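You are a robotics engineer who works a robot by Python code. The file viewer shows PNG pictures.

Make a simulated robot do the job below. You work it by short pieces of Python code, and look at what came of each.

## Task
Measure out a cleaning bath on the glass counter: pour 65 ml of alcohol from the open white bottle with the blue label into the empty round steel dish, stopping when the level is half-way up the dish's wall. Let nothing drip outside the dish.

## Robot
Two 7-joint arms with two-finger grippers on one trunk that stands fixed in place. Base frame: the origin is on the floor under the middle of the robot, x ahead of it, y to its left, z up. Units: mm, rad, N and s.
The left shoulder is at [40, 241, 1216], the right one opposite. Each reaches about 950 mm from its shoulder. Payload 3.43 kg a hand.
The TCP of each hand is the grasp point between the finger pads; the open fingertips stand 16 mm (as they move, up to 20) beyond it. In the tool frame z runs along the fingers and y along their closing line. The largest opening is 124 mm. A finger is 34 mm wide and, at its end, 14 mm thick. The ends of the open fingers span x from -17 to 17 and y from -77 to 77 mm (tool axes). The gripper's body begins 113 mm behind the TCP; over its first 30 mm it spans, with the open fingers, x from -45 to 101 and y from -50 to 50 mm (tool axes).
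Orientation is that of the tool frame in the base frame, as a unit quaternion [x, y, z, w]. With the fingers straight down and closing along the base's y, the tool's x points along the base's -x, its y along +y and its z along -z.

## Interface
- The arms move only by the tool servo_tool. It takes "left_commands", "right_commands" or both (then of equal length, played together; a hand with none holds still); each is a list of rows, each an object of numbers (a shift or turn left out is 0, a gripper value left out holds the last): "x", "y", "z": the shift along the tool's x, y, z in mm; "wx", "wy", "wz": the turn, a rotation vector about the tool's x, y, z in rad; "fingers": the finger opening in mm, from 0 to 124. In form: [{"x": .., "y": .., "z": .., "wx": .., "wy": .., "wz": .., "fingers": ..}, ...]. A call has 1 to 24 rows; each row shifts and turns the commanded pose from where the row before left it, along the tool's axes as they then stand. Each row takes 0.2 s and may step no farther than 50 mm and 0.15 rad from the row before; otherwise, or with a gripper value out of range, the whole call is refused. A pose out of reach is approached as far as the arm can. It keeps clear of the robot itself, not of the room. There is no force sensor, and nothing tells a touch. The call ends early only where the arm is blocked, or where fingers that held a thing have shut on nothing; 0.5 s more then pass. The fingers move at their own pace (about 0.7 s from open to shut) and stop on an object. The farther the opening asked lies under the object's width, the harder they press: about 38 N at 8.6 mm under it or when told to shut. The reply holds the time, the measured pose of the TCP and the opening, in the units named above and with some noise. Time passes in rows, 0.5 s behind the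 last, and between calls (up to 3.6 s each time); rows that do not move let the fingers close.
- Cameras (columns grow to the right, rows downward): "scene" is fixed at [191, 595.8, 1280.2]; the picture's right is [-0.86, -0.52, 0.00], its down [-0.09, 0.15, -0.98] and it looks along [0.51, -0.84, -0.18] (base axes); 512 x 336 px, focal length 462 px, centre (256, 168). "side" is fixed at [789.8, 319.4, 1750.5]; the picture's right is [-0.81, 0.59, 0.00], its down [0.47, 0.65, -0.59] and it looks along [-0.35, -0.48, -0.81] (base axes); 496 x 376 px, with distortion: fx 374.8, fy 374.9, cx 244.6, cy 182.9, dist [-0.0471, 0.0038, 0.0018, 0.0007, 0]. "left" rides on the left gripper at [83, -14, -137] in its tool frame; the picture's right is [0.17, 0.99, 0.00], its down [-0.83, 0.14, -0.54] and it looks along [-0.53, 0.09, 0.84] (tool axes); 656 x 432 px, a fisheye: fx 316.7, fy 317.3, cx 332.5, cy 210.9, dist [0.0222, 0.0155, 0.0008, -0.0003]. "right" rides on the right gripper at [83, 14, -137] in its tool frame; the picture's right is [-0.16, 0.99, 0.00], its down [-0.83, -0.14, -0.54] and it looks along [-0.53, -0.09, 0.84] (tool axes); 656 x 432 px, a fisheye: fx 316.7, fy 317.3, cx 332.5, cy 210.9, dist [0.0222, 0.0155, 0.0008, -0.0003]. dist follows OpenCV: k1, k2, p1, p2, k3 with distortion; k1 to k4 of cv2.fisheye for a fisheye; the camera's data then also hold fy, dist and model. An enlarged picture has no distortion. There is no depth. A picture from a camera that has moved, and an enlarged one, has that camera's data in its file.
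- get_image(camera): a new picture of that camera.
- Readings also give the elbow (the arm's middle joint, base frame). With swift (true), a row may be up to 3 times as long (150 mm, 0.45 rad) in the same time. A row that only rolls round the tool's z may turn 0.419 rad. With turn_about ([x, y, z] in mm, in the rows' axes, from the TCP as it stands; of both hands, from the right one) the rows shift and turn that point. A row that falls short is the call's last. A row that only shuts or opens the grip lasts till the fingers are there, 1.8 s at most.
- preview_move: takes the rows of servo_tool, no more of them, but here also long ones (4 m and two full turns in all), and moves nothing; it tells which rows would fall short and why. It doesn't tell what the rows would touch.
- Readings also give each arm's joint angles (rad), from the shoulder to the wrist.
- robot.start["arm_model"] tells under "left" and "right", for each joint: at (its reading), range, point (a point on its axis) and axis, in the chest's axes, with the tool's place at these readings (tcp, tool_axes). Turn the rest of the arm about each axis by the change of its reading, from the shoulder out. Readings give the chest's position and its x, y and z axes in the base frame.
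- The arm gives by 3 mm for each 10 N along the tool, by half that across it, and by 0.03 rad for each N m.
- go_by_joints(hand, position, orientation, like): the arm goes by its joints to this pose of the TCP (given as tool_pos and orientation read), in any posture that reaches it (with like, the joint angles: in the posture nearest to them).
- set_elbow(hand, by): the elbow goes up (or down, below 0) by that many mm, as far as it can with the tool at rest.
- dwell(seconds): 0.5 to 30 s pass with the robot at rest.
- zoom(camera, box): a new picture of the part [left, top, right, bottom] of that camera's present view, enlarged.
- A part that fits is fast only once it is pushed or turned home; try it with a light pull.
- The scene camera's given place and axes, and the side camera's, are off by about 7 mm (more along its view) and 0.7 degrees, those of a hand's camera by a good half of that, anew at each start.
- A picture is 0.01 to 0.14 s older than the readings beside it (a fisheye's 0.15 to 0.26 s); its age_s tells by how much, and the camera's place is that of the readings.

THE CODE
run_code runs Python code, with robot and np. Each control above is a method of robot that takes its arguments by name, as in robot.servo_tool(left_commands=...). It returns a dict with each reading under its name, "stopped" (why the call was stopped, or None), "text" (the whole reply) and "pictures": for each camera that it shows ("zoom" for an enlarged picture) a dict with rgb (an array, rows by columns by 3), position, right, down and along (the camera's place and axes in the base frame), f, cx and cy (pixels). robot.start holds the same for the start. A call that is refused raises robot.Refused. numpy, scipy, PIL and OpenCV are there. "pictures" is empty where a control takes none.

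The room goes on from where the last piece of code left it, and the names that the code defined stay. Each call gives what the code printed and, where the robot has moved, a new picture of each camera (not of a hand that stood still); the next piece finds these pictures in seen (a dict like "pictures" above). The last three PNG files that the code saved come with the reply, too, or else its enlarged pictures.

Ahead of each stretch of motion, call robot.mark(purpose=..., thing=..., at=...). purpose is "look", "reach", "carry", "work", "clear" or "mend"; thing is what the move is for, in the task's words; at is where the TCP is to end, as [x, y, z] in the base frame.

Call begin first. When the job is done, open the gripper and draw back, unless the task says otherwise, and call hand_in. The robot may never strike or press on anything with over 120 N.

Request:
begin()

```text
The code runs in /workdir/runs/start0.
clock: 0.0
left_tool_pos: [325.5, 99.5, 1262.3]
left_orientation: [0.083, 0.997, -0.001, 0.0]
left_finger_gap: 123.7
left_joint angles: [2.171, 0.581, -1.337, 1.995, -1.702, 2.306, -2.58]
left_elbow: [301.0, 418.3, 1404.7]
right_tool_pos: [290.1, -177.9, 1305.1]
right_orientation: [0.085, 0.996, 0.001, 0.001]
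right_finger_gap: 124.0
right_joint angles: [2.19, 0.756, -1.192, 2.032, -1.838, 2.651, -2.519]
right_elbow: [266.1, -474.8, 1390.2]
chest position: [0.8, 0.4, 1216.3]
chest axes: [[1.0, 0.0, 0.0], [0.0, 1.0, 0.0], [0.0, 0.0, 1.0]]
at 0 s; pictures: scene, right, left, side
```

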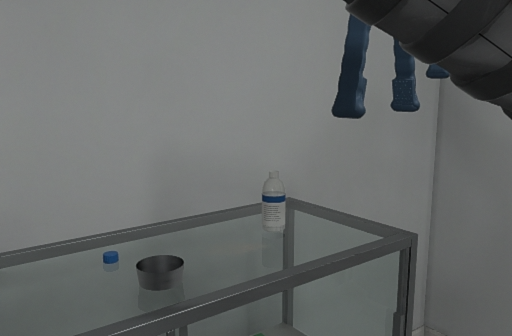

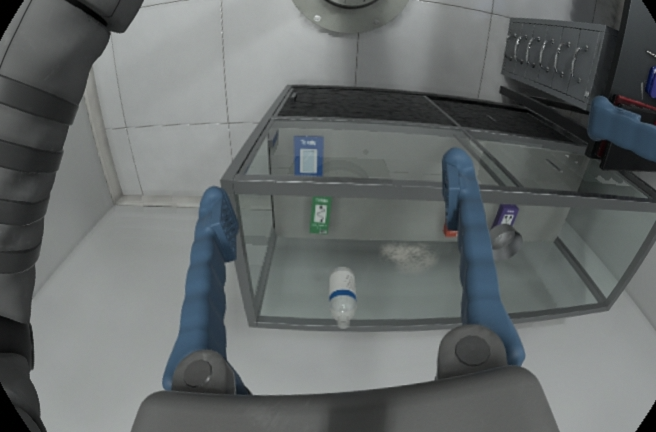

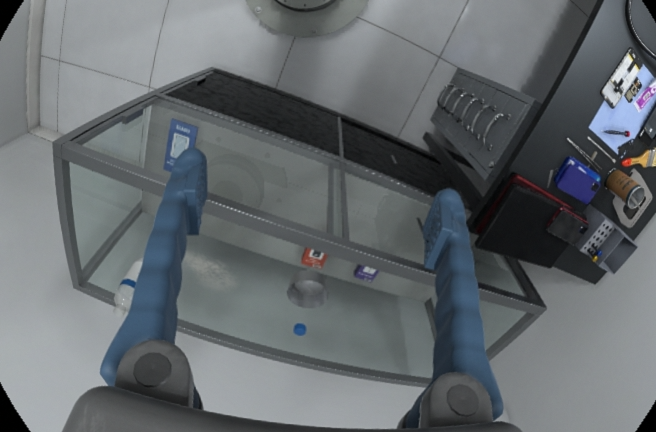

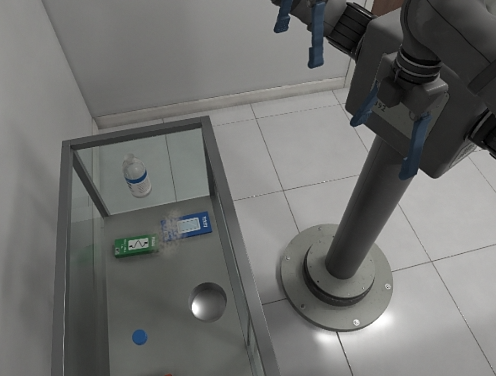

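```python
print(robot.start.keys())
for k,v in robot.start.items():
    if k not in('pictures',): print(k,v)
for c,p in robot.start['pictures'].items():
    print(c,{k:(v if k!='rgb' else v.shape) for k,v in p.items()})
from PIL import Image
Z={}
def zoom(cam,box,name):
    r=robot.zoom(camera=cam,box=box); p=r['pictures']['zoom']; Z[name]=p
    Image.fromarray(p['rgb']).save(name+'.png')
    print(name,{k:(v if k!='rgb' else v.shape) for k,v in p.items()})
    return p
zoom('scene',[230,160,320,245],'sb');zoom('scene',[95,230,195,310],'sd');zoom('side',[100,140,175,215],'ib')
```

```text
dict_keys(['stopped', 'text', 'clock', 'left_tool_pos', 'left_orientation', 'left_finger_gap', 'left_joint angles', 'left_elbow', 'right_tool_pos', 'right_orientation', 'right_finger_gap', 'right_joint angles', 'right_elbow', 'chest position', 'chest axes', 'pictures', 'arm_model'])
stopped None
text clock: 0.0
left_tool_pos: [325.5, 99.5, 1262.3]
left_orientation: [0.083, 0.997, -0.001, 0.0]
left_finger_gap: 123.7
left_joint angles: [2.171, 0.581, -1.337, 1.995, -1.702, 2.306, -2.58]
left_elbow: [301.0, 418.3, 1404.7]
right_tool_pos: [290.1, -177.9, 1305.1]
right_orientation: [0.085, 0.996, 0.001, 0.001]
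right_finger_gap: 124.0
right_joint angles: [2.19, 0.756, -1.192, 2.032, -1.838, 2.651, -2.519]
right_elbow: [266.1, -474.8, 1390.2]
chest position: [0.8, 0.4, 1216.3]
chest axes: [[1.0, 0.0, 0.0], [0.0, 1.0, 0.0], [0.0, 0.0, 1.0]]
clock 0.0
left_tool_pos [325.5, 99.5, 1262.3]
left_orientation [0.083, 0.997, -0.001, 0.0]
left_finger_gap 123.7
left_joint angles [2.171, 0.581, -1.337, 1.995, -1.702, 2.306, -2.58]
left_elbow [301.0, 418.3, 1404.7]
right_tool_pos [290.1, -177.9, 1305.1]
right_orientation [0.085, 0.996, 0.001, 0.001]
right_finger_gap 124.0
right_joint angles [2.19, 0.756, -1.192, 2.032, -1.838, 2.651, -2.519]
right_elbow [266.1, -474.8, 1390.2]
chest position [0.8, 0.4, 1216.3]
chest axes [[1.0, 0.0, 0.0], [0.0, 1.0, 0.0], [0.0, 0.0, 1.0]]
arm_model {'left': {'at': [2.17102, 0.58207, -1.33692, 1.99578, -1.70082, 2.3061, -2.58029], 'range': [[-1.15192, 2.96706], [-0.40143, 2.56563], [-2.56563, 2.56563], [0.03491, 2.51327], [-2.86234, 2.86234], [-2.86234, 2.86234], [-3.00197, 3.00197]], 'point': [[40.0, 168.3, 0.0], [40.0, 241.2, 0.0], [115.7, 301.7, 51.8], [302.2, 417.2, 188.2], [325.6, 319.4, 235.1], [325.3, 100.7, 292.8], [325.3, 100.5, 237.8]], 'axis': [[0.0, -1.0, 0.0], [-0.5648, 0.0, 0.8252], [-0.6894, -0.5497, -0.4718], [0.6546, -0.1937, -0.7308], [0.0015, 0.967, -0.2549], [0.5763, 0.6478, 0.4983], [0.0008, 0.0022, 1.0]], 'slides': [False, False, False, False, False, False, False], 'tcp': [325.1, 100.1, 47.8], 'tool_axes': [[-0.9862, 0.1655, 0.0005], [0.1655, 0.9862, -0.0023], [-0.0008, -0.0022, -1.0]]}, 'right': {'at': [2.19109, 0.7559, -1.19293, 2.03244, -1.8387, 2.65116, -2.51851], 'range': [[-1.15192, 2.96706], [-0.40143, 2.56563], [-2.56563, 2.56563], [0.03491, 2.51327], [-2.86234, 2.86234], [-2.86234, 2.86234], [-3.00197, 3.00197]], 'point': [[40.0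, -168.4, 0.0], [40.0, -241.3, 0.0], [105.1, -316.6, 46.5], [266.4, -471.4, 175.9], [288.1, -384.2, 240.9], [290.1, -178.0, 334.2], [290.1, -178.0, 279.2]], 'axis': [[0.0, -1.0, 0.0], [0.5813, 0.0, -0.8137], [0.592, -0.686, 0.4229], [-0.7462, -0.2684, 0.6092], [0.0088, 0.911, 0.4123], [-0.3804, 0.7786, -0.4992], [-0.0005, 0.0011, -1.0]], 'slides': [False, False, False, False, False, False, False], 'tcp': [290.0, -177.8, 89.2], 'tool_axes': [[-0.9858, 0.1678, 0.0007], [0.1678, 0.9858, 0.001], [-0.0005, 0.0011, -1.0]]}}
scene {'position': array([ 191. ,  595.8, 1280.2]), 'right': array([-0.8567, -0.5158,  0.    ]), 'down': array([-0.0907,  0.1506, -0.9844]), 'along': array([ 0.5077, -0.8434, -0.1758]), 'f': 461.6, 'cx': 256.0, 'cy': 168.0, 'age_s': 0.041, 'rgb': (336, 512, 3)}
right {'position': array([ 210.7, -152. , 1440.6]), 'right': array([ 3.288e-01,  9.444e-01, -1.000e-04]), 'down': array([ 0.7956, -0.277 ,  0.5388]), 'along': array([ 0.5089, -0.1772, -0.8424]), 'f': 316.7, 'cx': 332.5, 'cy': 210.9, 'fy': 317.3, 'dist': array([ 0.0222,  0.0155,  0.0008, -0.0003]), 'model': 'fisheye', 'age_s': 0.197, 'rgb': (432, 656, 3)}
left {'position': array([ 240.7,  100.3, 1401.7]), 'right': array([-0.002 ,  1.    , -0.0036]), 'down': array([0.8426, 0.0035, 0.5385]), 'along': array([ 0.5385, -0.0019, -0.8426]), 'f': 316.7, 'cx': 332.5, 'cy': 210.9, 'fy': 317.3, 'dist': array([ 0.0222,  0.0155,  0.0008, -0.0003]), 'model': 'fisheye', 'age_s': 0.176, 'rgb': (432, 656, 3)}
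side {'position': array([ 789.8,  319.4, 1750.5]), 'right': array([-0.8095,  0.5871,  0.    ]), 'down': array([ 0.4727,  0.6518, -0.5931]), 'along': array([-0.3482, -0.4801, -0.8051]), 'f': 374.8, 'cx': 244.6, 'cy': 182.9, 'fy': 374.9, 'dist': array([-0.0471,  0.0038,  0.0018,  0.0007,  0.    ]), 'model': 'radial', 'age_s': 0.041, 'rgb': (376, 496, 3)}
sb {'position': array([ 191. ,  595.8, 1280.2]), 'right': array([-0.8567, -0.5158,  0.    ]), 'down': array([-0.0907,  0.1506, -0.9844]), 'along': array([ 0.5077, -0.8434, -0.1758]), 'f': 1824.6, 'cx': 180.9, 'cy': 31.6, 'age_s': 0.041, 'rgb': (336, 512, 3)}
sd {'position': array([ 191. ,  595.8, 1280.2]), 'right': array([-0.8567, -0.5158,  0.    ]), 'down': array([-0.0907,  0.1506, -0.9844]), 'along': array([ 0.5077, -0.8434, -0.1758]), 'f': 1938.6, 'cx': 722.2, 'cy': -260.4, 'age_s': 0.041, 'rgb': (336, 512, 3)}
ib {'position': array([ 789.8,  319.4, 1750.5]), 'right': array([-0.8095,  0.5871,  0.    ]), 'down': array([ 0.4727,  0.6518, -0.5931]), 'along': array([-0.3482, -0.4801, -0.8051]), 'f': 1861.4, 'cx': 783.2, 'cy': 215.1, 'age_s': 0.041, 'rgb': (375, 496, 3)}
at 0 s; pictures: sb.png, sd.png, ib.png
```

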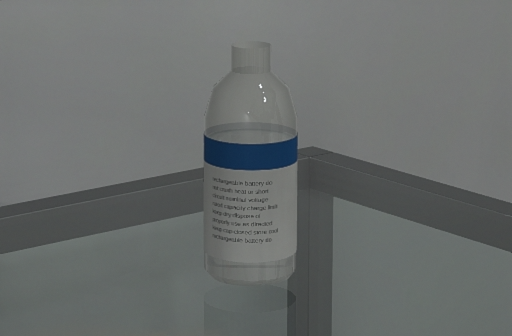

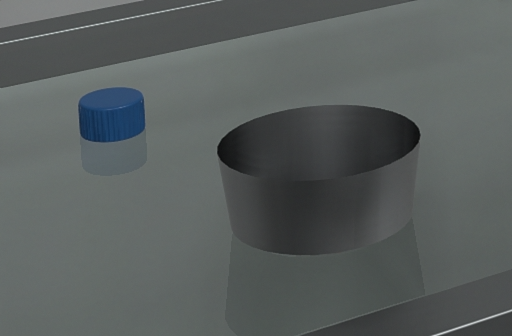

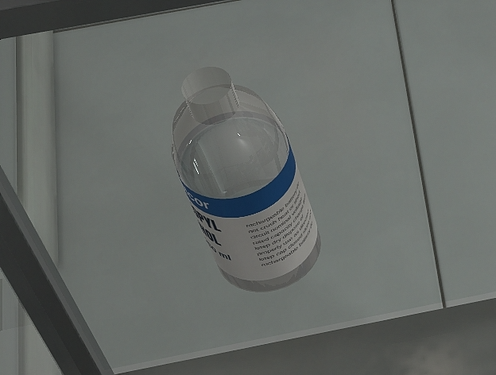

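```python
zoom('side',[178,272,240,334],'id');zoom('right',[305,258,385,338],'rb');zoom('left',[270,262,350,342],'ld')
```

```text
id {'position': array([ 789.8,  319.4, 1750.5]), 'right': array([-0.8095,  0.5871,  0.    ]), 'down': array([ 0.4727,  0.6518, -0.5931]), 'along': array([-0.3482, -0.4801, -0.8051]), 'f': 2236.7, 'cx': 462.2, 'cy': -532.6, 'age_s': 0.041, 'rgb': (375, 496, 3)}
rb {'position': array([ 210.7, -152. , 1440.6]), 'right': array([ 3.288e-01,  9.444e-01, -1.000e-04]), 'down': array([ 0.7956, -0.277 ,  0.5388]), 'along': array([ 0.5089, -0.1772, -0.8424]), 'f': 2379.8, 'cx': 227.4, 'cy': -356.3, 'age_s': 0.197, 'rgb': (656, 656, 3)}
ld {'position': array([ 240.7,  100.3, 1401.7]), 'right': array([-0.002 ,  1.    , -0.0036]), 'down': array([0.8426, 0.0035, 0.5385]), 'along': array([ 0.5385, -0.0019, -0.8426]), 'f': 2349.3, 'cx': 506.8, 'cy': -382.2, 'age_s': 0.176, 'rgb': (656, 656, 3)}
at 0 s; pictures: id.png, rb.png, ld.png
```

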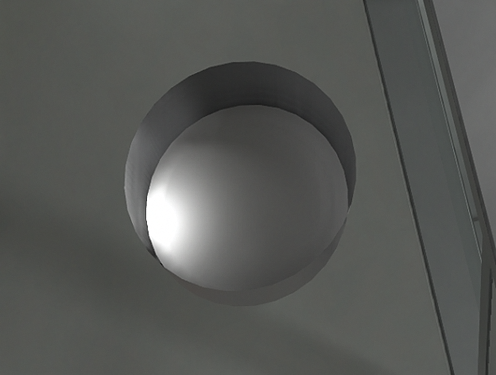

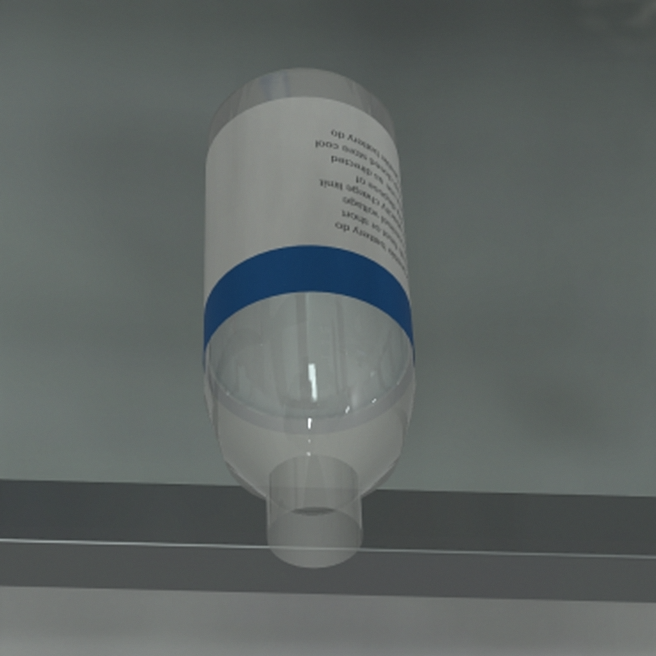

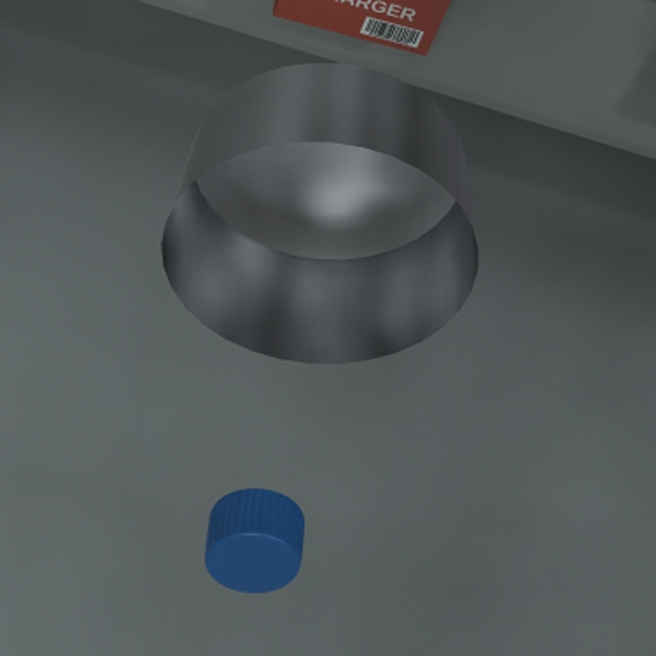

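```python
import cv2
from scipy.spatial.transform import Rotation as R
from scipy.optimize import least_squares
np.set_printoptions(precision=3,suppress=True,linewidth=150)
def ray(p,u,v):
    if 'model' in p:
        K=np.array([[p['f'],0,p['cx']],[0,p['fy'],p['cy']],[0,0,1.]])
        pt=np.array([[[u,v]]],float)
        n=(cv2.fisheye.undistortPoints(pt,K,np.array(p['dist'],float)) if p['model']=='fisheye' else cv2.undistortPoints(pt,K,np.array(p['dist'],float)))[0,0]
    else: n=np.array([(u-p['cx'])/p['f'],(v-p['cy'])/p['f']])
    d=p['right']*n[0]+p['down']*n[1]+p['along']
    return np.array(p['position']),d/np.linalg.norm(d)
def proj(p,X):
    X=np.atleast_2d(X).astype(float)-p['position']; c=np.stack([X@p['right'],X@p['down'],X@p['along']],1)
    if 'model' in p:
        K=np.array([[p['f'],0,p['cx']],[0,p['fy'],p['cy']],[0,0,1.]])
        if p['model']=='fisheye': return cv2.fisheye.projectPoints(c[None],np.zeros(3),np.zeros(3),K,np.array(p['dist'],float))[0][0]
        return cv2.projectPoints(c,np.zeros(3),np.zeros(3),K,np.array(p['dist'],float))[0][:,0]
    return c[:,:2]/c[:,2:]*p['f']+[p['cx'],p['cy']]
def tri(obs):
    A=np.zeros((3,3));b=np.zeros(3);rs=[]
    for p,u,v in obs:
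        o,d=ray(p,u,v);M=np.eye(3)-np.outer(d,d);A+=M;b+=M@o;rs.append((o,M))
    X=np.linalg.solve(A,b);return X,[round(float(np.linalg.norm(M@(X-o))),1) for o,M in rs]
print('mouth',tri([(Z['sb'],251,44),(Z['ib'],206,85),(Z['rb'],315,538)]))
print('base',tri([(Z['sb'],250,272),(Z['ib'],268,246),(Z['rb'],304,137)]))
print('dish rim',tri([(Z['sd'],319,142),(Z['id'],240,175),(Z['ld'],320,252)]))
print('dish base',tri([(Z['sd'],322,221),(Z['id'],247,205),(Z['ld'],326,161)]))
print('cap',tri([(Z['sd'],111,99),(Z['ld'],253,563)]))
zoom('right',[470,205,545,280],'rd');zoom('side',[108,305,170,367],'ic');zoom('left',[95,250,170,325],'lb')
```

```text
mouth (array([ 675.556, -291.588, 1087.698]), [5.8, 2.8, 7.9])
base (array([ 674.986, -291.647,  955.732]), [4.6, 4.4, 7.9])
dish rim (array([698.742,  57.8  , 987.231]), [3.1, 5.9, 5.7])
dish base (array([699.031,  57.364, 954.585]), [2.6, 5.9, 5.8])
cap (array([855.024,  24.882, 965.827]), [1.6, 1.6])
rd {'position': array([ 210.7, -152. , 1440.6]), 'right': array([ 0.329,  0.944, -0.   ]), 'down': array([ 0.796, -0.277,  0.539]), 'along': array([ 0.509, -0.177, -0.842]), 'f': 1973.5, 'cx': -910.1, 'cy': 94.6, 'age_s': 0.197, 'rgb': (656, 656, 3)}
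ic {'position': array([ 789.8,  319.4, 1750.5]), 'right': array([-0.809,  0.587,  0.   ]), 'down': array([ 0.473,  0.652, -0.593]), 'along': array([-0.348, -0.48 , -0.805]), 'f': 2192.5, 'cx': 873.7, 'cy': -717.9, 'age_s': 0.041, 'rgb': (375, 496, 3)}
lb {'position': array([ 240.7,  100.3, 1401.7]), 'right': array([-0.002,  1.   , -0.004]), 'down': array([0.843, 0.004, 0.538]), 'along': array([ 0.538, -0.002, -0.843]), 'f': 1668.6, 'cx': 1592.9, 'cy': -166.8, 'age_s': 0.176, 'rgb': (656, 656, 3)}
at 0 s; pictures: rd.png, ic.png, lb.png
```

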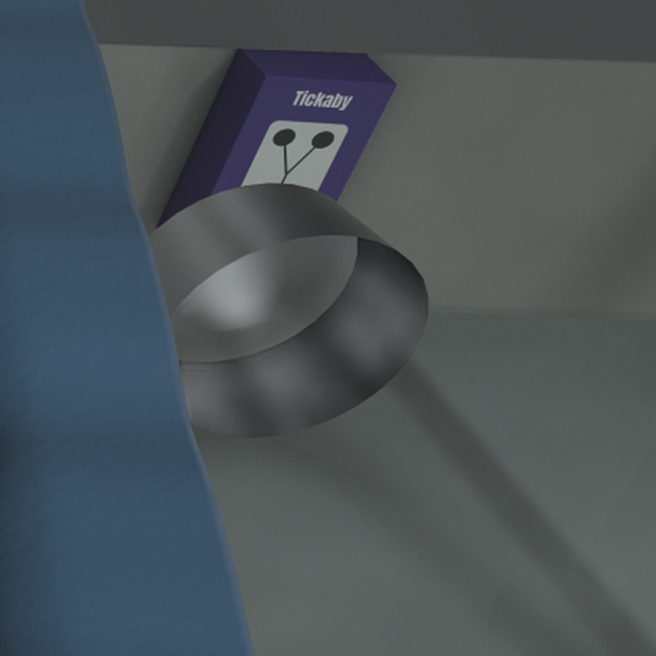

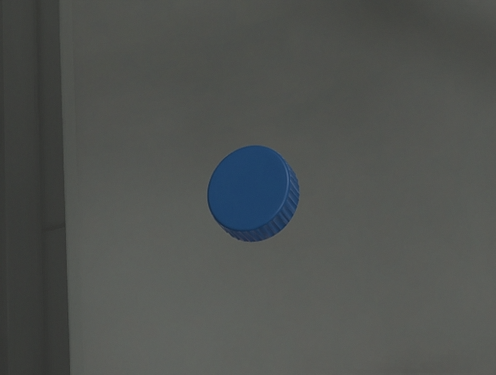

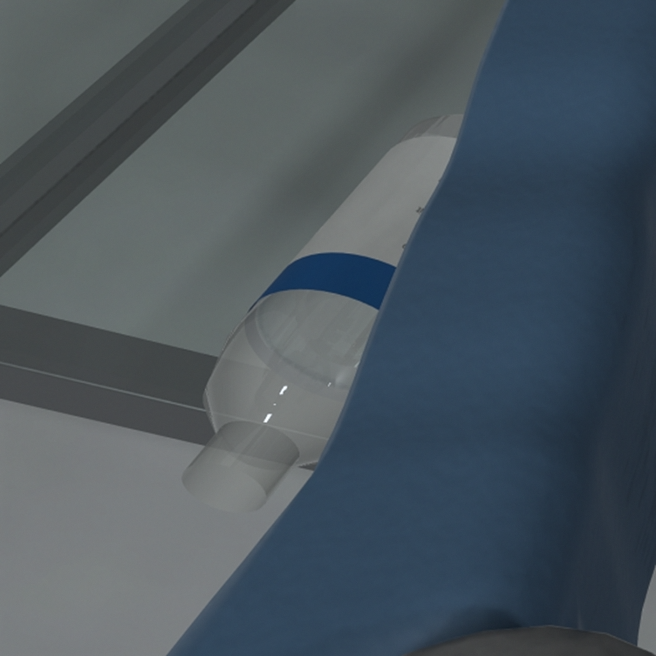

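```python
def zq(cam,c,h,name):
    r=robot.zoom(camera=cam,box=[c[0]-h,c[1]-h,c[0]+h,c[1]+h]); p=r['pictures']['zoom']; Z[name]=p; return p
from PIL import ImageDraw
def montage(names,fn,gain=1.5):
    ims=[Image.fromarray(np.clip(Z[n]['rgb']*gain,0,255).astype(np.uint8)) for n in names]
    W=656;H=656
    M=Image.new('RGB',(2*W,376+656))
    offs=[(0,0),(W,0),(0,376),(W,376)]
    for im,o in zip(ims,offs): M.paste(im,o)
    M.save(fn)
for n,cs in {'A':[(416,234),(208,116),(223,180),(55,143)],'B':[(290,197),(62,140),(250,327),(73,287)]}.items():
    for cam,c in zip(['scene','side','right','left'],cs): zq(cam,c,30,n+cam)
    montage([n+c for c in ['scene','side','right','left']],n+'.png')
```

```text
at 0 s; pictures: A.png, B.png
```

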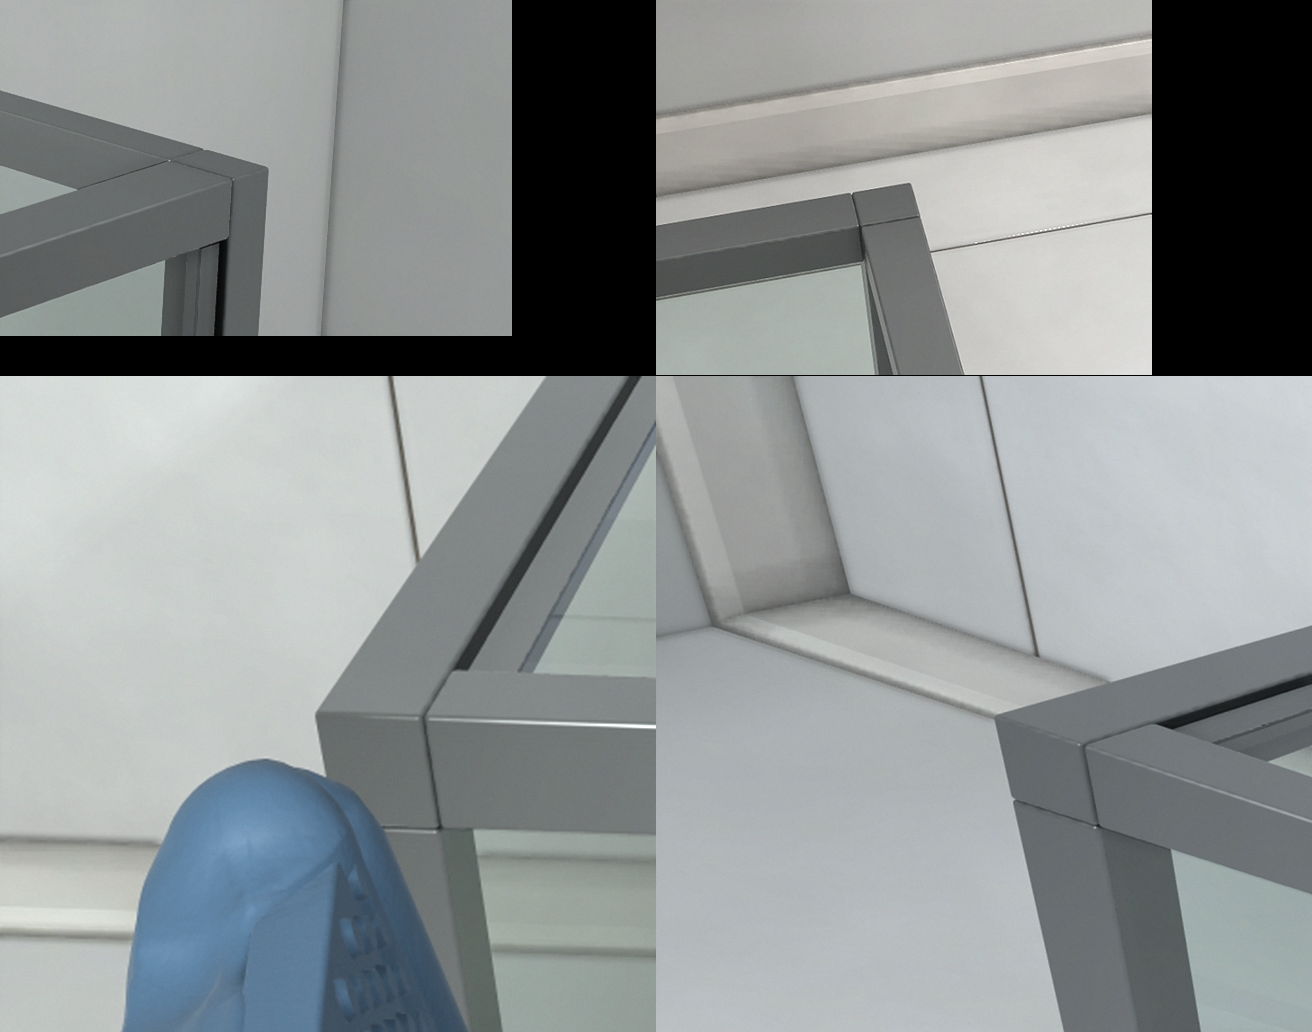

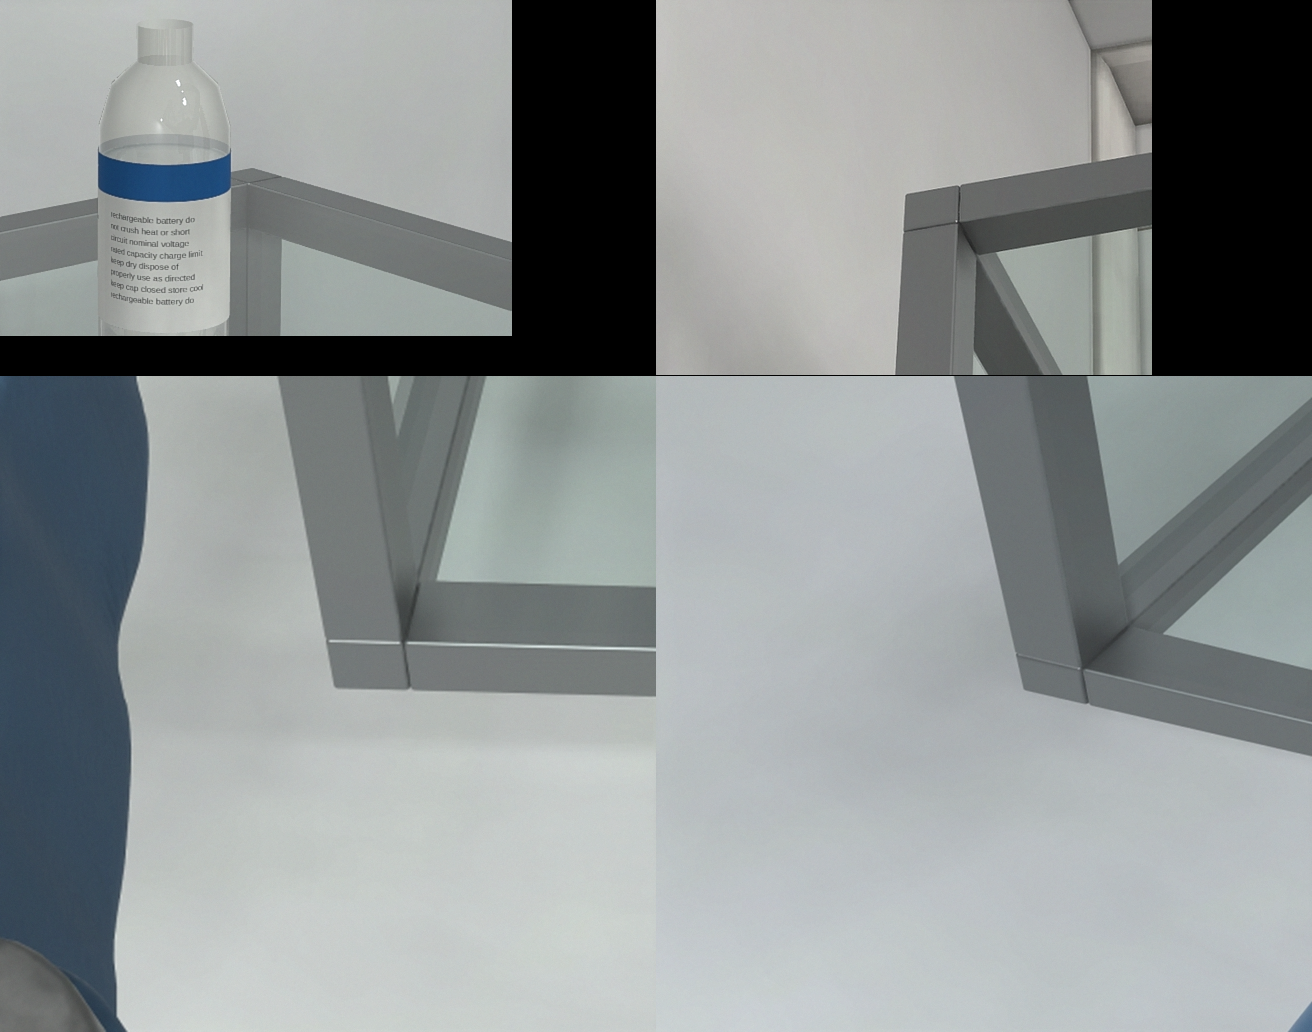

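```python
zoom('scene',[320,50,460,130],'sf');zoom('side',[340,90,440,190],'if');zoom('side',[270,215,405,340],'ibase')
```

```text
sf {'position': array([ 191. ,  595.8, 1280.2]), 'right': array([-0.857, -0.516,  0.   ]), 'down': array([-0.091,  0.151, -0.984]), 'along': array([ 0.508, -0.843, -0.176]), 'f': 1688.1, 'cx': -234.1, 'cy': 453.3, 'age_s': 0.041, 'rgb': (336, 512, 3)}
if {'position': array([ 789.8,  319.4, 1750.5]), 'right': array([-0.809,  0.587,  0.   ]), 'down': array([ 0.473,  0.652, -0.593]), 'along': array([-0.348, -0.48 , -0.805]), 'f': 1382.1, 'cx': -294.3, 'cy': 348.9, 'age_s': 0.041, 'rgb': (375, 496, 3)}
ibase {'position': array([ 789.8,  319.4, 1750.5]), 'right': array([-0.809,  0.587,  0.   ]), 'down': array([ 0.473,  0.652, -0.593]), 'along': array([-0.348, -0.48 , -0.805]), 'f': 1107.2, 'cx': -29.9, 'cy': -94.9, 'age_s': 0.041, 'rgb': (375, 496, 3)}
at 0 s; pictures: sf.png, if.png, ibase.png
```

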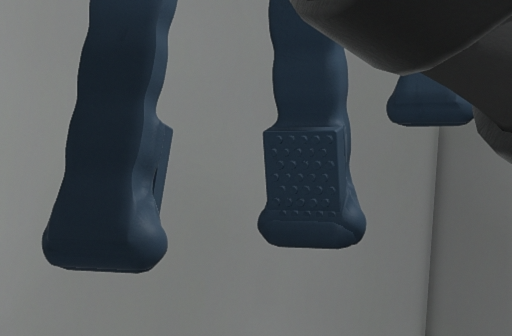

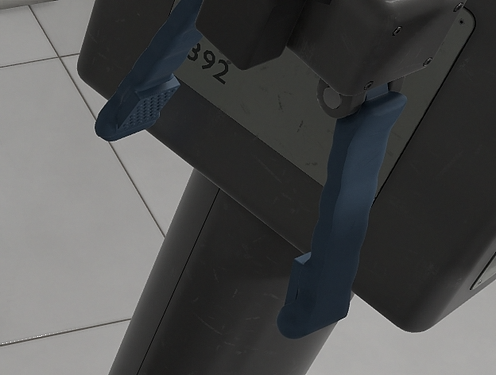

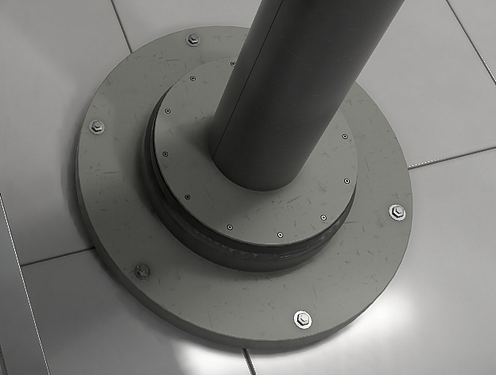

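```python
camof={'sb':'scene','sd':'scene','sf':'scene','ib':'side','id':'side','ic':'side','if':'side','ibase':'side','rb':'right','rd':'right','ld':'left','lb':'left'}
for n in 'AB':
    for c in ['scene','side','right','left']: camof[n+c]=c
cams=['scene','side','right','left']
def corr(p,d):
    # d: rotvec(3), shift(3) in the camera's own axes
    M=np.stack([p['right'],p['down'],p['along']],1)
    M2=M@R.from_rotvec(d[:3]).as_matrix()
    q=dict(p);q['right'],q['down'],q['along']=M2.T;q['position']=p['position']+M@d[3:];return q
pts={'Ai':[('Ascene',169.5,160.5),('Aside',205,226),('Aright',440,452),('Aleft',442,450)],
'Ao':[('Ascene',268,168),('Aside',256,183),('Aright',316,337),('Aleft',339,340)],
'Bi':[('Bscene',248,183),('Bside',302,222),('Bright',406,266),('Bleft',428,293)],
'Bo':[('Bscene',253,168),('Bside',250,194),('Bright',334,312),('Bleft',368,314)],
'mouth':[('sb',251,44),('ib',206,85),('rb',315,538),('lb',224,484)],
'cap':[('sd',111,99),('ld',253,563),('ic',248,188)],
'rim':[('sd',319,142),('id',240,175),('ld',320,254),('rd',292,337)],
'dbase':[('sd',322,221),('id',247,205),('ld',326,162)]}
X0=np.array([tri([(Z[n],u,v) for n,u,v in o])[0] for o in pts.values()])
S=robot.start
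Rl=R.from_quat(S['left_orientation']);Rr=R.from_quat(S['right_orientation'])
known=[(S['left_tool_pos']+Rl.apply([0,69,16]),'sf',104,270),(S['left_tool_pos']+Rl.apply([0,-69,16]),'sf',312,247),(S['right_tool_pos']+Rr.apply([0,69,16]),'sf',430,125),
 (S['left_tool_pos']+Rl.apply([0,69,12]),'if',312,320),(S['left_tool_pos']+Rl.apply([0,-69,12]),'if',126,120)]
bolts=[(193,39),(97,127),(142,271),(302,319),(397,212)]
def res(x):
    D=dict(zip(cams,x[:24].reshape(4,6)));X=x[24:24+X0.size].reshape(-1,3);r=[]
    for c in cams:
        s=1 if c in('scene','side') else .55
        r+=list(D[c][:3]/(0.008*s))+list(D[c][3:]/(np.array([4.5,4.5,7])*s))
    for Xi,o in zip(X,pts.values()):
        for n,u,v in o: r+=list((proj(corr(Z[n],D[camof[n]]),Xi)[0]-[u,v])/1.5)
    for Xi,n,u,v in known: r+=list((proj(corr(Z[n],D[camof[n]]),Xi)[0]-[u,v])/(4 if n=='sf' else 6))
    r+=list((X[:4,2]-X[:4,2].mean())/.3)+list((X[6,:2]-X[7,:2])/.5)
    rb,a0,zb=x[-3:]
    for i,(u,v) in enumerate(bolts):
        a=a0+i*np.pi/3
        r+=list((proj(corr(Z['ibase'],D['side']),[rb*np.cos(a),rb*np.sin(a),zb])[0]-[u,v])/1.5)
    return np.array(r)
sol=least_squares(res,np.r_[np.zeros(24),X0.ravel(),240,-np.pi/2,40],x_scale='jac')
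D=dict(zip(cams,sol.x[:24].reshape(4,6)));print(D);print(sol.cost,sol.x[-3:])
P=dict(zip(pts,sol.x[24:24+X0.size].reshape(-1,3)))
C=np.sqrt(np.diag(np.linalg.inv(sol.jac.T@sol.jac)))
for i,k in enumerate(P):print(k,P[k],C[24+3*i:27+3*i])
print(sol.fun.round(1))
```

```text
{'scene': array([ -0.003,   0.004,   0.003,   3.014,   2.658, -13.685]), 'side': array([-0.002,  0.006, -0.003, -2.154, -3.38 ,  6.964]), 'right': array([-0.006, -0.003,  0.009, -0.445, -1.358, -5.595]), 'left': array([ 0.005,  0.006, -0.006,  4.326, -0.437,  4.728])}
21.491422346858617 [243.484  -1.978  52.711]
Ai [ 412.713 -416.976  949.577] [1.759 3.026 2.599]
Ao [ 376.767 -428.214  949.541] [1.682 3.09  2.612]
Bi [ 767.069 -558.702  949.545] [3.546 4.036 2.622]
Bo [ 780.275 -591.166  949.444] [3.655 4.239 2.633]
mouth [ 671.749 -294.621 1085.131] [2.55  2.441 1.608]
cap [842.029  36.075 966.089] [3.314 1.919 2.169]
rim [693.385  61.802 984.455] [2.46  1.623 1.966]
dbase [693.543  61.56  952.11 ] [2.476 1.644 2.125]
[-0.4  0.5  0.4  0.7  0.6 -2.  -0.3  0.7 -0.3 -0.5 -0.8  1.  -1.3 -0.7  2.  -0.2 -0.5 -1.5  1.1  1.5 -1.3  1.7 -0.2  1.2  0.2  0.1 -0.1  0.2 -0.3
 -0.3  0.2  0.4  0.2 -0.4 -0.8 -0.1  0.  -0.6  0.2  0.3 -0.5  0.3  0.4  0.4 -0.2  0.4 -0.2 -0.2 -0.2 -0.3  0.1 -0.6  0.5  0.4 -0.1 -0.6  0.4  1.3
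 -0.1 -0.2  0.2 -0.3 -0.3  0.8 -0.4 -0.3 -0.4 -0.1  0.3  0.2 -0.1  0.8  0.2 -0.3 -0.1  0.2 -0.3  0.8  0.1 -1.1 -0.5 -0.   0.9 -0.9 -0.2  0.7 -0.3
  0.2  1.1 -1.1  0.2 -0.1  0.4  0.8  0.2  0.   0.1 -0.3 -0.3  0.5  0.   0.4 -0.  -0.2  0.3 -0.3  0.4  0.3  0.1  0.2]
at 0 s; pictures: none, as the robot has not moved
```

```python
def zc(cam,box):
    r=robot.zoom(camera=cam,box=[float(b) for b in box]); return corr(r['pictures']['zoom'],D[cam])
def save(p,fn,s=2,gain=1.6,off=0,curves=[],crop=None,grid=False):
    im=np.clip((p['rgb'].astype(float)-off)*gain,0,255).astype(np.uint8)
    im=cv2.resize(im,None,fx=s,fy=s,interpolation=cv2.INTER_CUBIC)
    cols=[(255,0,0),(0,255,0),(255,255,0),(0,255,255),(255,0,255)]
    for i,c in enumerate(curves):
        for u,v in proj(p,c): cv2.circle(im,(int(round((u+.0)*s)),int(round((v+.0)*s))),1,cols[i%5],-1)
    if crop: im=im[crop[1]*s:crop[3]*s,crop[0]*s:crop[2]*s]
    Image.fromarray(im).save(fn)
def circ(c,r,n=48,Rm=np.eye(3)):
    a=np.linspace(0,2*np.pi,n,endpoint=False);return np.array(c)+np.stack([r*np.cos(a),r*np.sin(a),0*a],1)@Rm.T
pb=zc('scene',[240,166,310,238]);save(pb,'a.png',4,3,45,crop=[160,0,350,336])
print(pb['f'],pb['cx'],pb['cy'])
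pd=zc('scene',[125,245,197,301]);save(pd,'b.png',3,2,0)
pid=zc('side',[178,272,240,334]);save(pid,'c.png',3,1.8,0,crop=[90,30,400,340])
```

```text
2154.0 167.3 9.3
at 0 s; pictures: a.png, b.png, c.png
```

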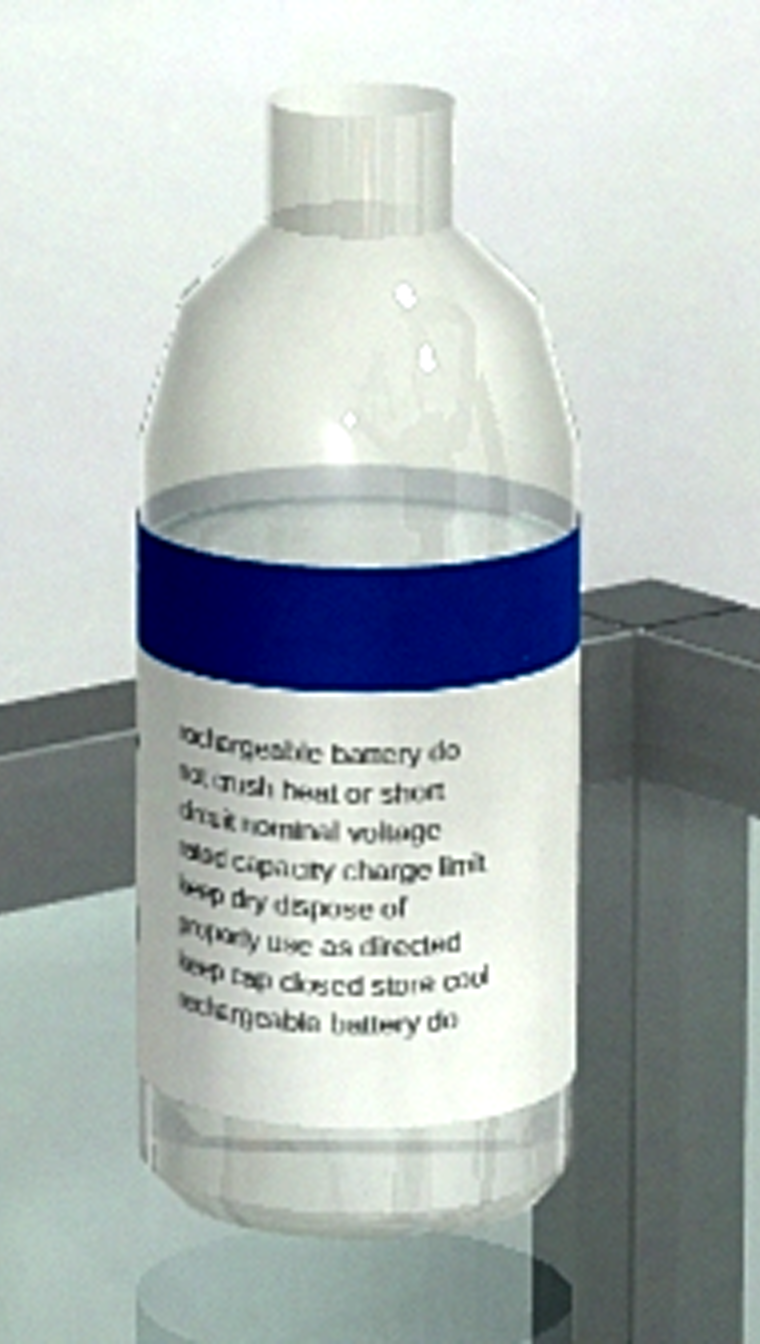

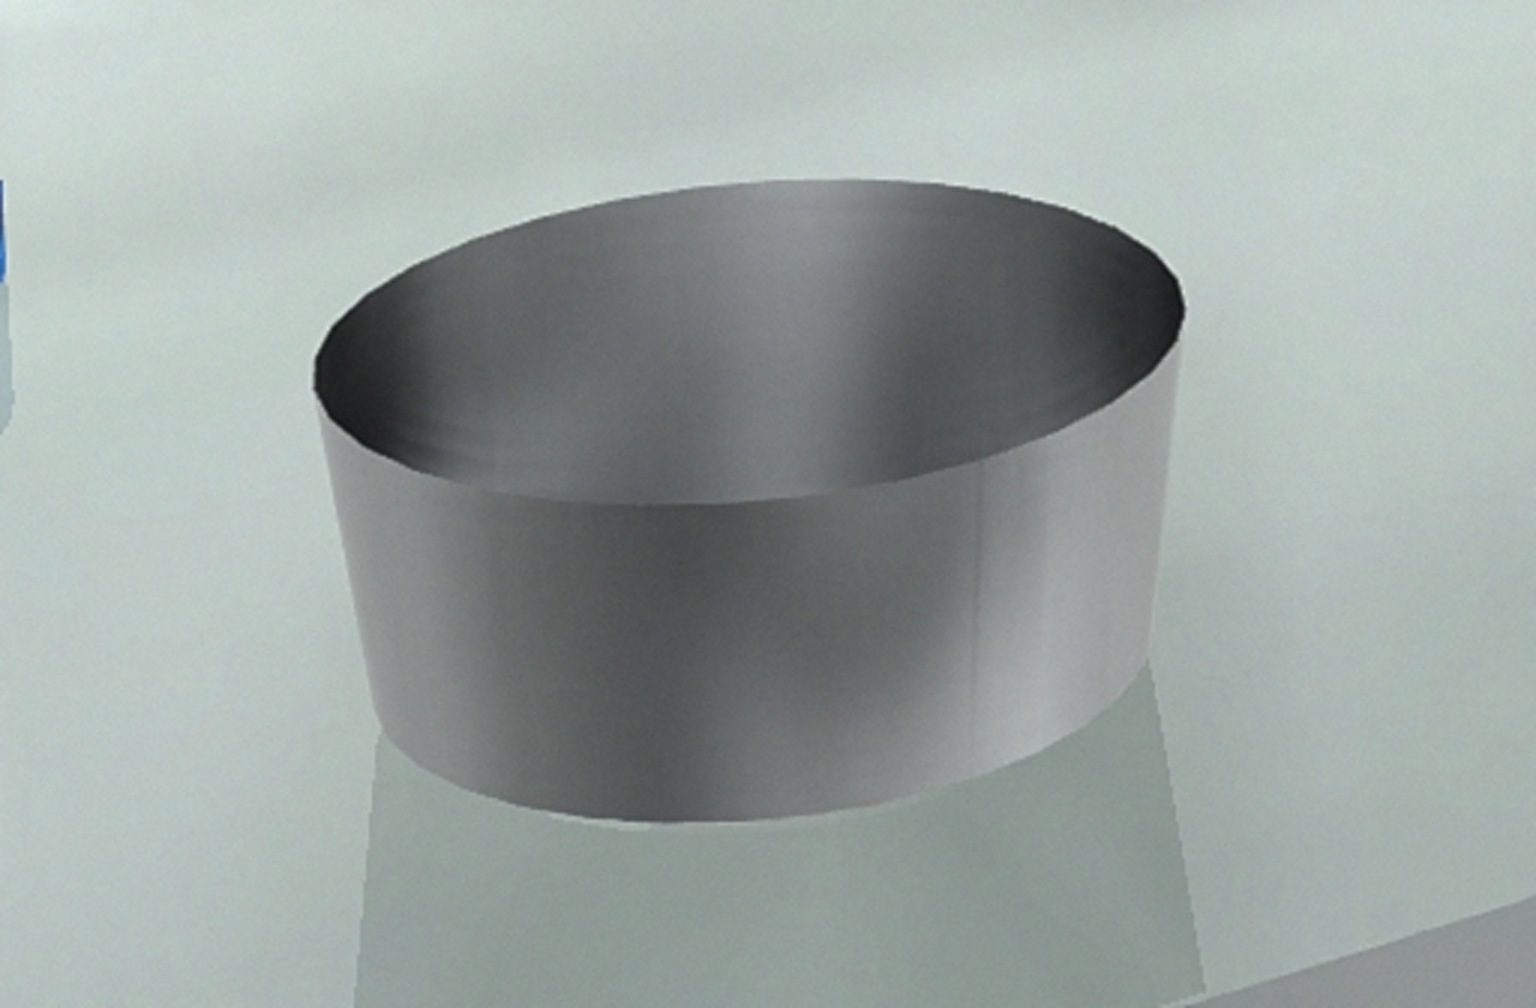

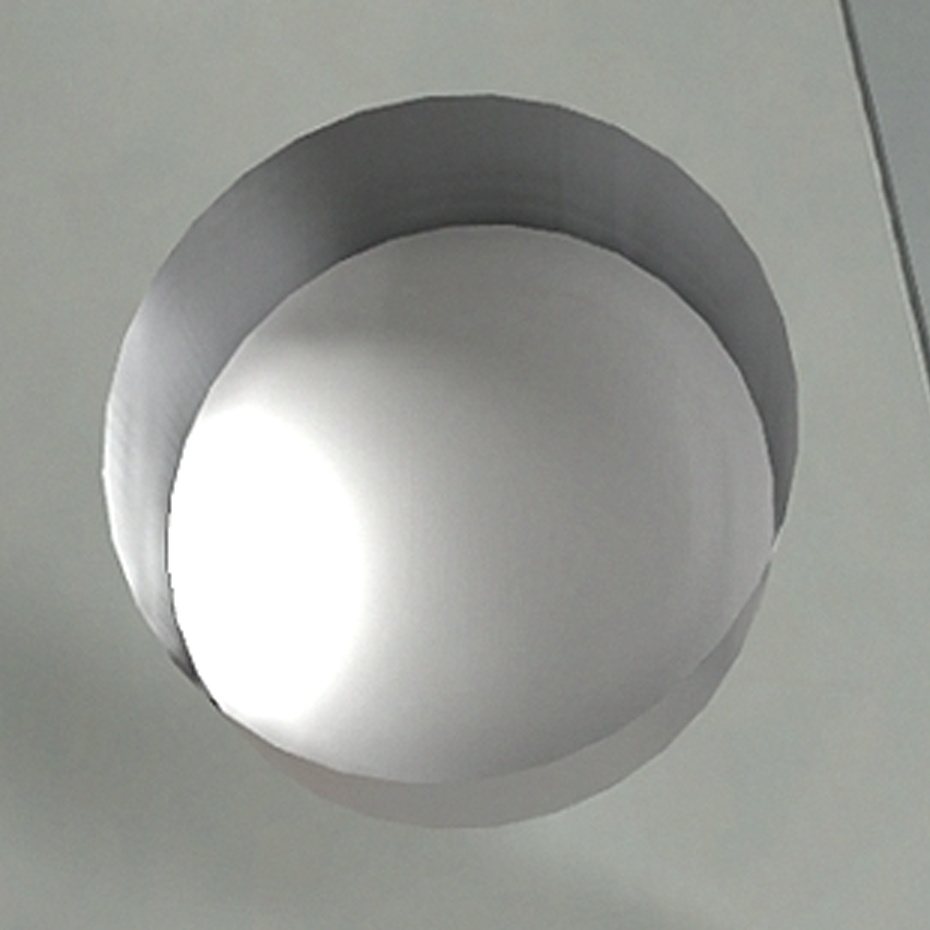

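```python
def onz(p,u,v,z):
    o,d=ray(p,u,v);return o+d*(z-o[2])/d[2]
rim=[(pd,u/3,v/3) for u,v in [(314,378),(420,264),(600,201),(840,179),(1060,207),(1185,310),(1100,402),(900,480),(660,505),(420,472)]]+[(pid,u/3+90,v/3+30) for u,v in [(104,470),(160,268),(300,138),(480,95),(680,176),(798,400),(440,782),(130,590)]]
bas=[(pd,u/3,v/3) for u,v in [(385,735),(520,806),(690,823),(900,799),(1080,729),(1148,660)]]+[(pid,u/3+90,v/3+30) for u,v in [(460,828),(330,799),(620,782),(730,668)]]
flo=[(pid,u/3+90,v/3+30) for u,v in [(168,540),(210,385),(330,263),(490,224),(660,276),(750,392),(774,520)]]
pl=corr(Z['ld'],D['left'])
rim+=[(pl,u,v) for u,v in [(162,248),(320,142),(479,259),(328,363)]];bas+=[(pl,328,62)];flo+=[(pl,330,259),(pl,198,182),(pl,455,203)]
def rr(x):
    r=[]
    for pts_,z,ra in[(rim,x[2],x[3]),(bas,x[4],x[5]),(flo,x[6],x[7])]:
        for p,u,v in pts_: r.append(np.linalg.norm(onz(p,u,v,z)[:2]-x[:2])-ra)
    return r
s=least_squares(rr,[693,62,984,41,950,38,952,38]);print(s.x,np.abs(s.fun).max());dish=s.x
# bottle profile
B=P['mouth'][:2].copy()
def sil(p,u,v,B):
    o,d=ray(p,u,v);t=((B-o[:2])@d[:2])/(d[:2]@d[:2]);X=o+t*d;return np.linalg.norm(X[:2]-B),X[2]
for nm,a,b in [('top',(269,100),(456,100)),('neck',(270,220),(454,220)),('sh1',(183,300),(540,303)),('sh2',(141,435),(578,438)),('label top',(136,514),(581,517)),('label bot',(139,1070),(576,1072)),('heel',(140,1158),(572,1160)),('bot',(185,1205),(530,1205))]:
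    s1=sil(pb,a[0]/4+160,a[1]/4,B);s2=sil(pb,b[0]/4+160,b[1]/4,B);print(nm,np.round(s1,1),np.round(s2,1))
dh=B-pb['position'][:2];dh/=np.linalg.norm(dh)
for nm,v,r_ in [('label far',466,27),('liquid far',497,26),('label near',568,-27.3),('bottom near',1237,-23)]:
    print(nm,sil(pb,360/4+160,v/4,B+dh*r_))
```

```text
[693.05   61.75  985.549  39.461 953.694  35.618 953.699  35.801] 0.7226572138161274
top [  11.3 1085.7] [  11.3 1085.8]
neck [  11.1 1070.9] [  11.2 1071. ]
sh1 [  21.7 1060.9] [  21.7 1060.8]
sh2 [  26.8 1044.1] [  26.4 1044.1]
label top [  27.4 1034.2] [  26.9 1034.2]
label bot [ 27.1 963.7] [ 26.9 963.9]
heel [ 26.9 952.3] [ 26.5 952.6]
bot [ 21.4 946.2] [ 21.4 946.7]
label far (np.float64(0.09167633347125584), np.float64(1033.9597112407548))
liquid far (np.float64(0.07413824032260678), np.float64(1030.213032805394))
label near (np.float64(0.03235553316482818), np.float64(1034.1984153166595))
bottom near (np.float64(0.33310629389880436), np.float64(949.7500999570541))
at 0 s; pictures: none, as the robot has not moved
```

```python
AM=robot.start['arm_model']['right'];CH=np.array([0,0,1216.])
def fk(q):
    Rm=np.eye(3);t=np.zeros(3);ps=[]
    for i in range(7):
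        a=np.array(AM['axis'][i]);a/=np.linalg.norm(a);p=np.array(AM['point'][i])
        ps.append(Rm@p+t+CH)
        Ri=R.from_rotvec(a*(q[i]-AM['at'][i])).as_matrix()
        t=t+Rm@(p-Ri@p);Rm=Rm@Ri
    return Rm@np.array(AM['tcp'])+t+CH,R.from_matrix(Rm@np.array(AM['tool_axes']).T),ps
def ik(p,Ro,q0):
    def f(q):
        a,b,_=fk(q);return np.r_[(a-p),300*(b*Ro.inv()).as_rotvec(),2*(q-q0)]
    return least_squares(f,q0).x
def orient(head,pitch,roll=0):
    h,a=np.radians([head,pitch]);z=np.array([np.cos(h)*np.cos(a),np.sin(h)*np.cos(a),-np.sin(a)]);x=np.array([np.cos(h)*np.sin(a),np.sin(h)*np.sin(a),np.cos(a)])
    return R.from_matrix(np.stack([x,np.cross(z,x),z],1))*R.from_rotvec([0,0,np.radians(roll)])
# bottle volume model
prof_h=np.array([1,3,94,110.8,121,135.7]);prof_r=np.array([23,26.7,26.7,21.7,11.2,11.2])
def mkvox(wall):
    g=np.arange(-27,27.01,.5);hh=np.arange(1.25,135.7,.5);X,Y,H=np.meshgrid(g,g,hh,indexing='ij');m=np.hypot(X,Y)<np.interp(H,prof_h,prof_r-wall);return X[m],H[m]
for wall in (0,1.0):
    vx,vh=mkvox(wall);V0=(vh<80.2).sum()*.125/1000
    print('wall',wall,'V0',V0,'cap',len(vh)*.125/1000,[(t,round(V0-((vh-135.7)*np.cos(np.radians(t))-(vx-11.2+wall)*np.sin(np.radians(t))<0).sum()*.125/1000,1)) for t in range(56,88,2)])
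q0=np.array(S['right_joint angles']);p0=np.array(S['right_tool_pos'])
print((orient(0,90,0).inv()*Rr).as_rotvec(degrees=True))
G=np.array([671.7,-294.6,996])
for r0,r1 in[(-170.4,0),(-170.4,-180)]:
    q=q0.copy();print('roll to',r1)
    for s_ in np.linspace(0,1,21):
        Ro=orient(0,90-67*s_,r0+(r1-r0)*s_);pe=G-orient(0,23).apply([0,0,100])
        q=ik(p0+(pe-p0)*s_,Ro,q)
        if round(s_*20)%4==0:print(q,fk(q)[2][3])
```

```text
wall 0 V0 176.54025 cap 253.661625 [(56, np.float64(-60.5)), (58, np.float64(-57.7)), (60, np.float64(-54.4)), (62, np.float64(-50.6)), (64, np.float64(-46.2)), (66, np.float64(-41.1)), (68, np.float64(-34.9)), (70, np.float64(-27.6)), (72, np.float64(-18.6)), (74, np.float64(-7.3)), (76, np.float64(6.6)), (78, np.float64(21.9)), (80, np.float64(38.0)), (82, np.float64(54.5)), (84, np.float64(71.1)), (86, np.float64(87.4))]
wall 1.0 V0 163.21925 cap 233.466125 [(56, np.float64(-57.6)), (58, np.float64(-55.2)), (60, np.float64(-52.5)), (62, np.float64(-49.3)), (64, np.float64(-45.6)), (66, np.float64(-41.2)), (68, np.float64(-36.0)), (70, np.float64(-29.8)), (72, np.float64(-22.1)), (74, np.float64(-12.4)), (76, np.float64(-0.2)), (78, np.float64(14.0)), (80, np.float64(29.2)), (82, np.float64(44.9)), (84, np.float64(60.8)), (86, np.float64(76.6))]
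[  -0.171    0.171 -170.244]
roll to 0
[ 2.192  0.756 -1.194  2.033 -1.84   2.652 -2.52 ] [ 266.315 -471.364 1392.057]
[ 2.022  0.859 -1.128  2.202 -2.094  2.554 -1.931] [ 268.71  -500.171 1341.781]
[ 1.769  0.964 -1.039  2.363 -2.392  2.433 -1.342] [ 263.351 -526.854 1276.961]
[ 1.401  1.062 -0.924  2.476 -2.72   2.22  -0.736] [ 240.569 -549.001 1200.668]
[ 0.924  1.114 -0.77   2.484 -3.041  1.857 -0.068] [ 197.985 -560.48  1124.856]
[ 0.447  1.026 -0.559  2.346 -3.334  1.408  0.626] [ 151.996 -546.047 1043.583]
roll to -180
[ 2.192  0.756 -1.194  2.033 -1.84   2.652 -2.52 ] [ 266.315 -471.364 1392.057]
[ 2.089  0.877 -1.208  2.202 -2.009  2.46  -2.513] [ 257.352 -504.322 1352.827]
[ 1.944  1.009 -1.241  2.363 -2.223  2.23  -2.476] [ 241.435 -535.443 1305.708]
[ 1.75   1.139 -1.32   2.476 -2.515  1.948 -2.404] [ 216.51  -561.291 1255.928]
[ 1.512  1.233 -1.435  2.484 -2.901  1.619 -2.267] [ 190.674 -576.592 1211.403]
[ 1.269  1.241 -1.53   2.346 -3.354  1.31  -2.02 ] [ 181.786 -577.769 1173.226]
at 0 s; pictures: none, as the robot has not moved
```

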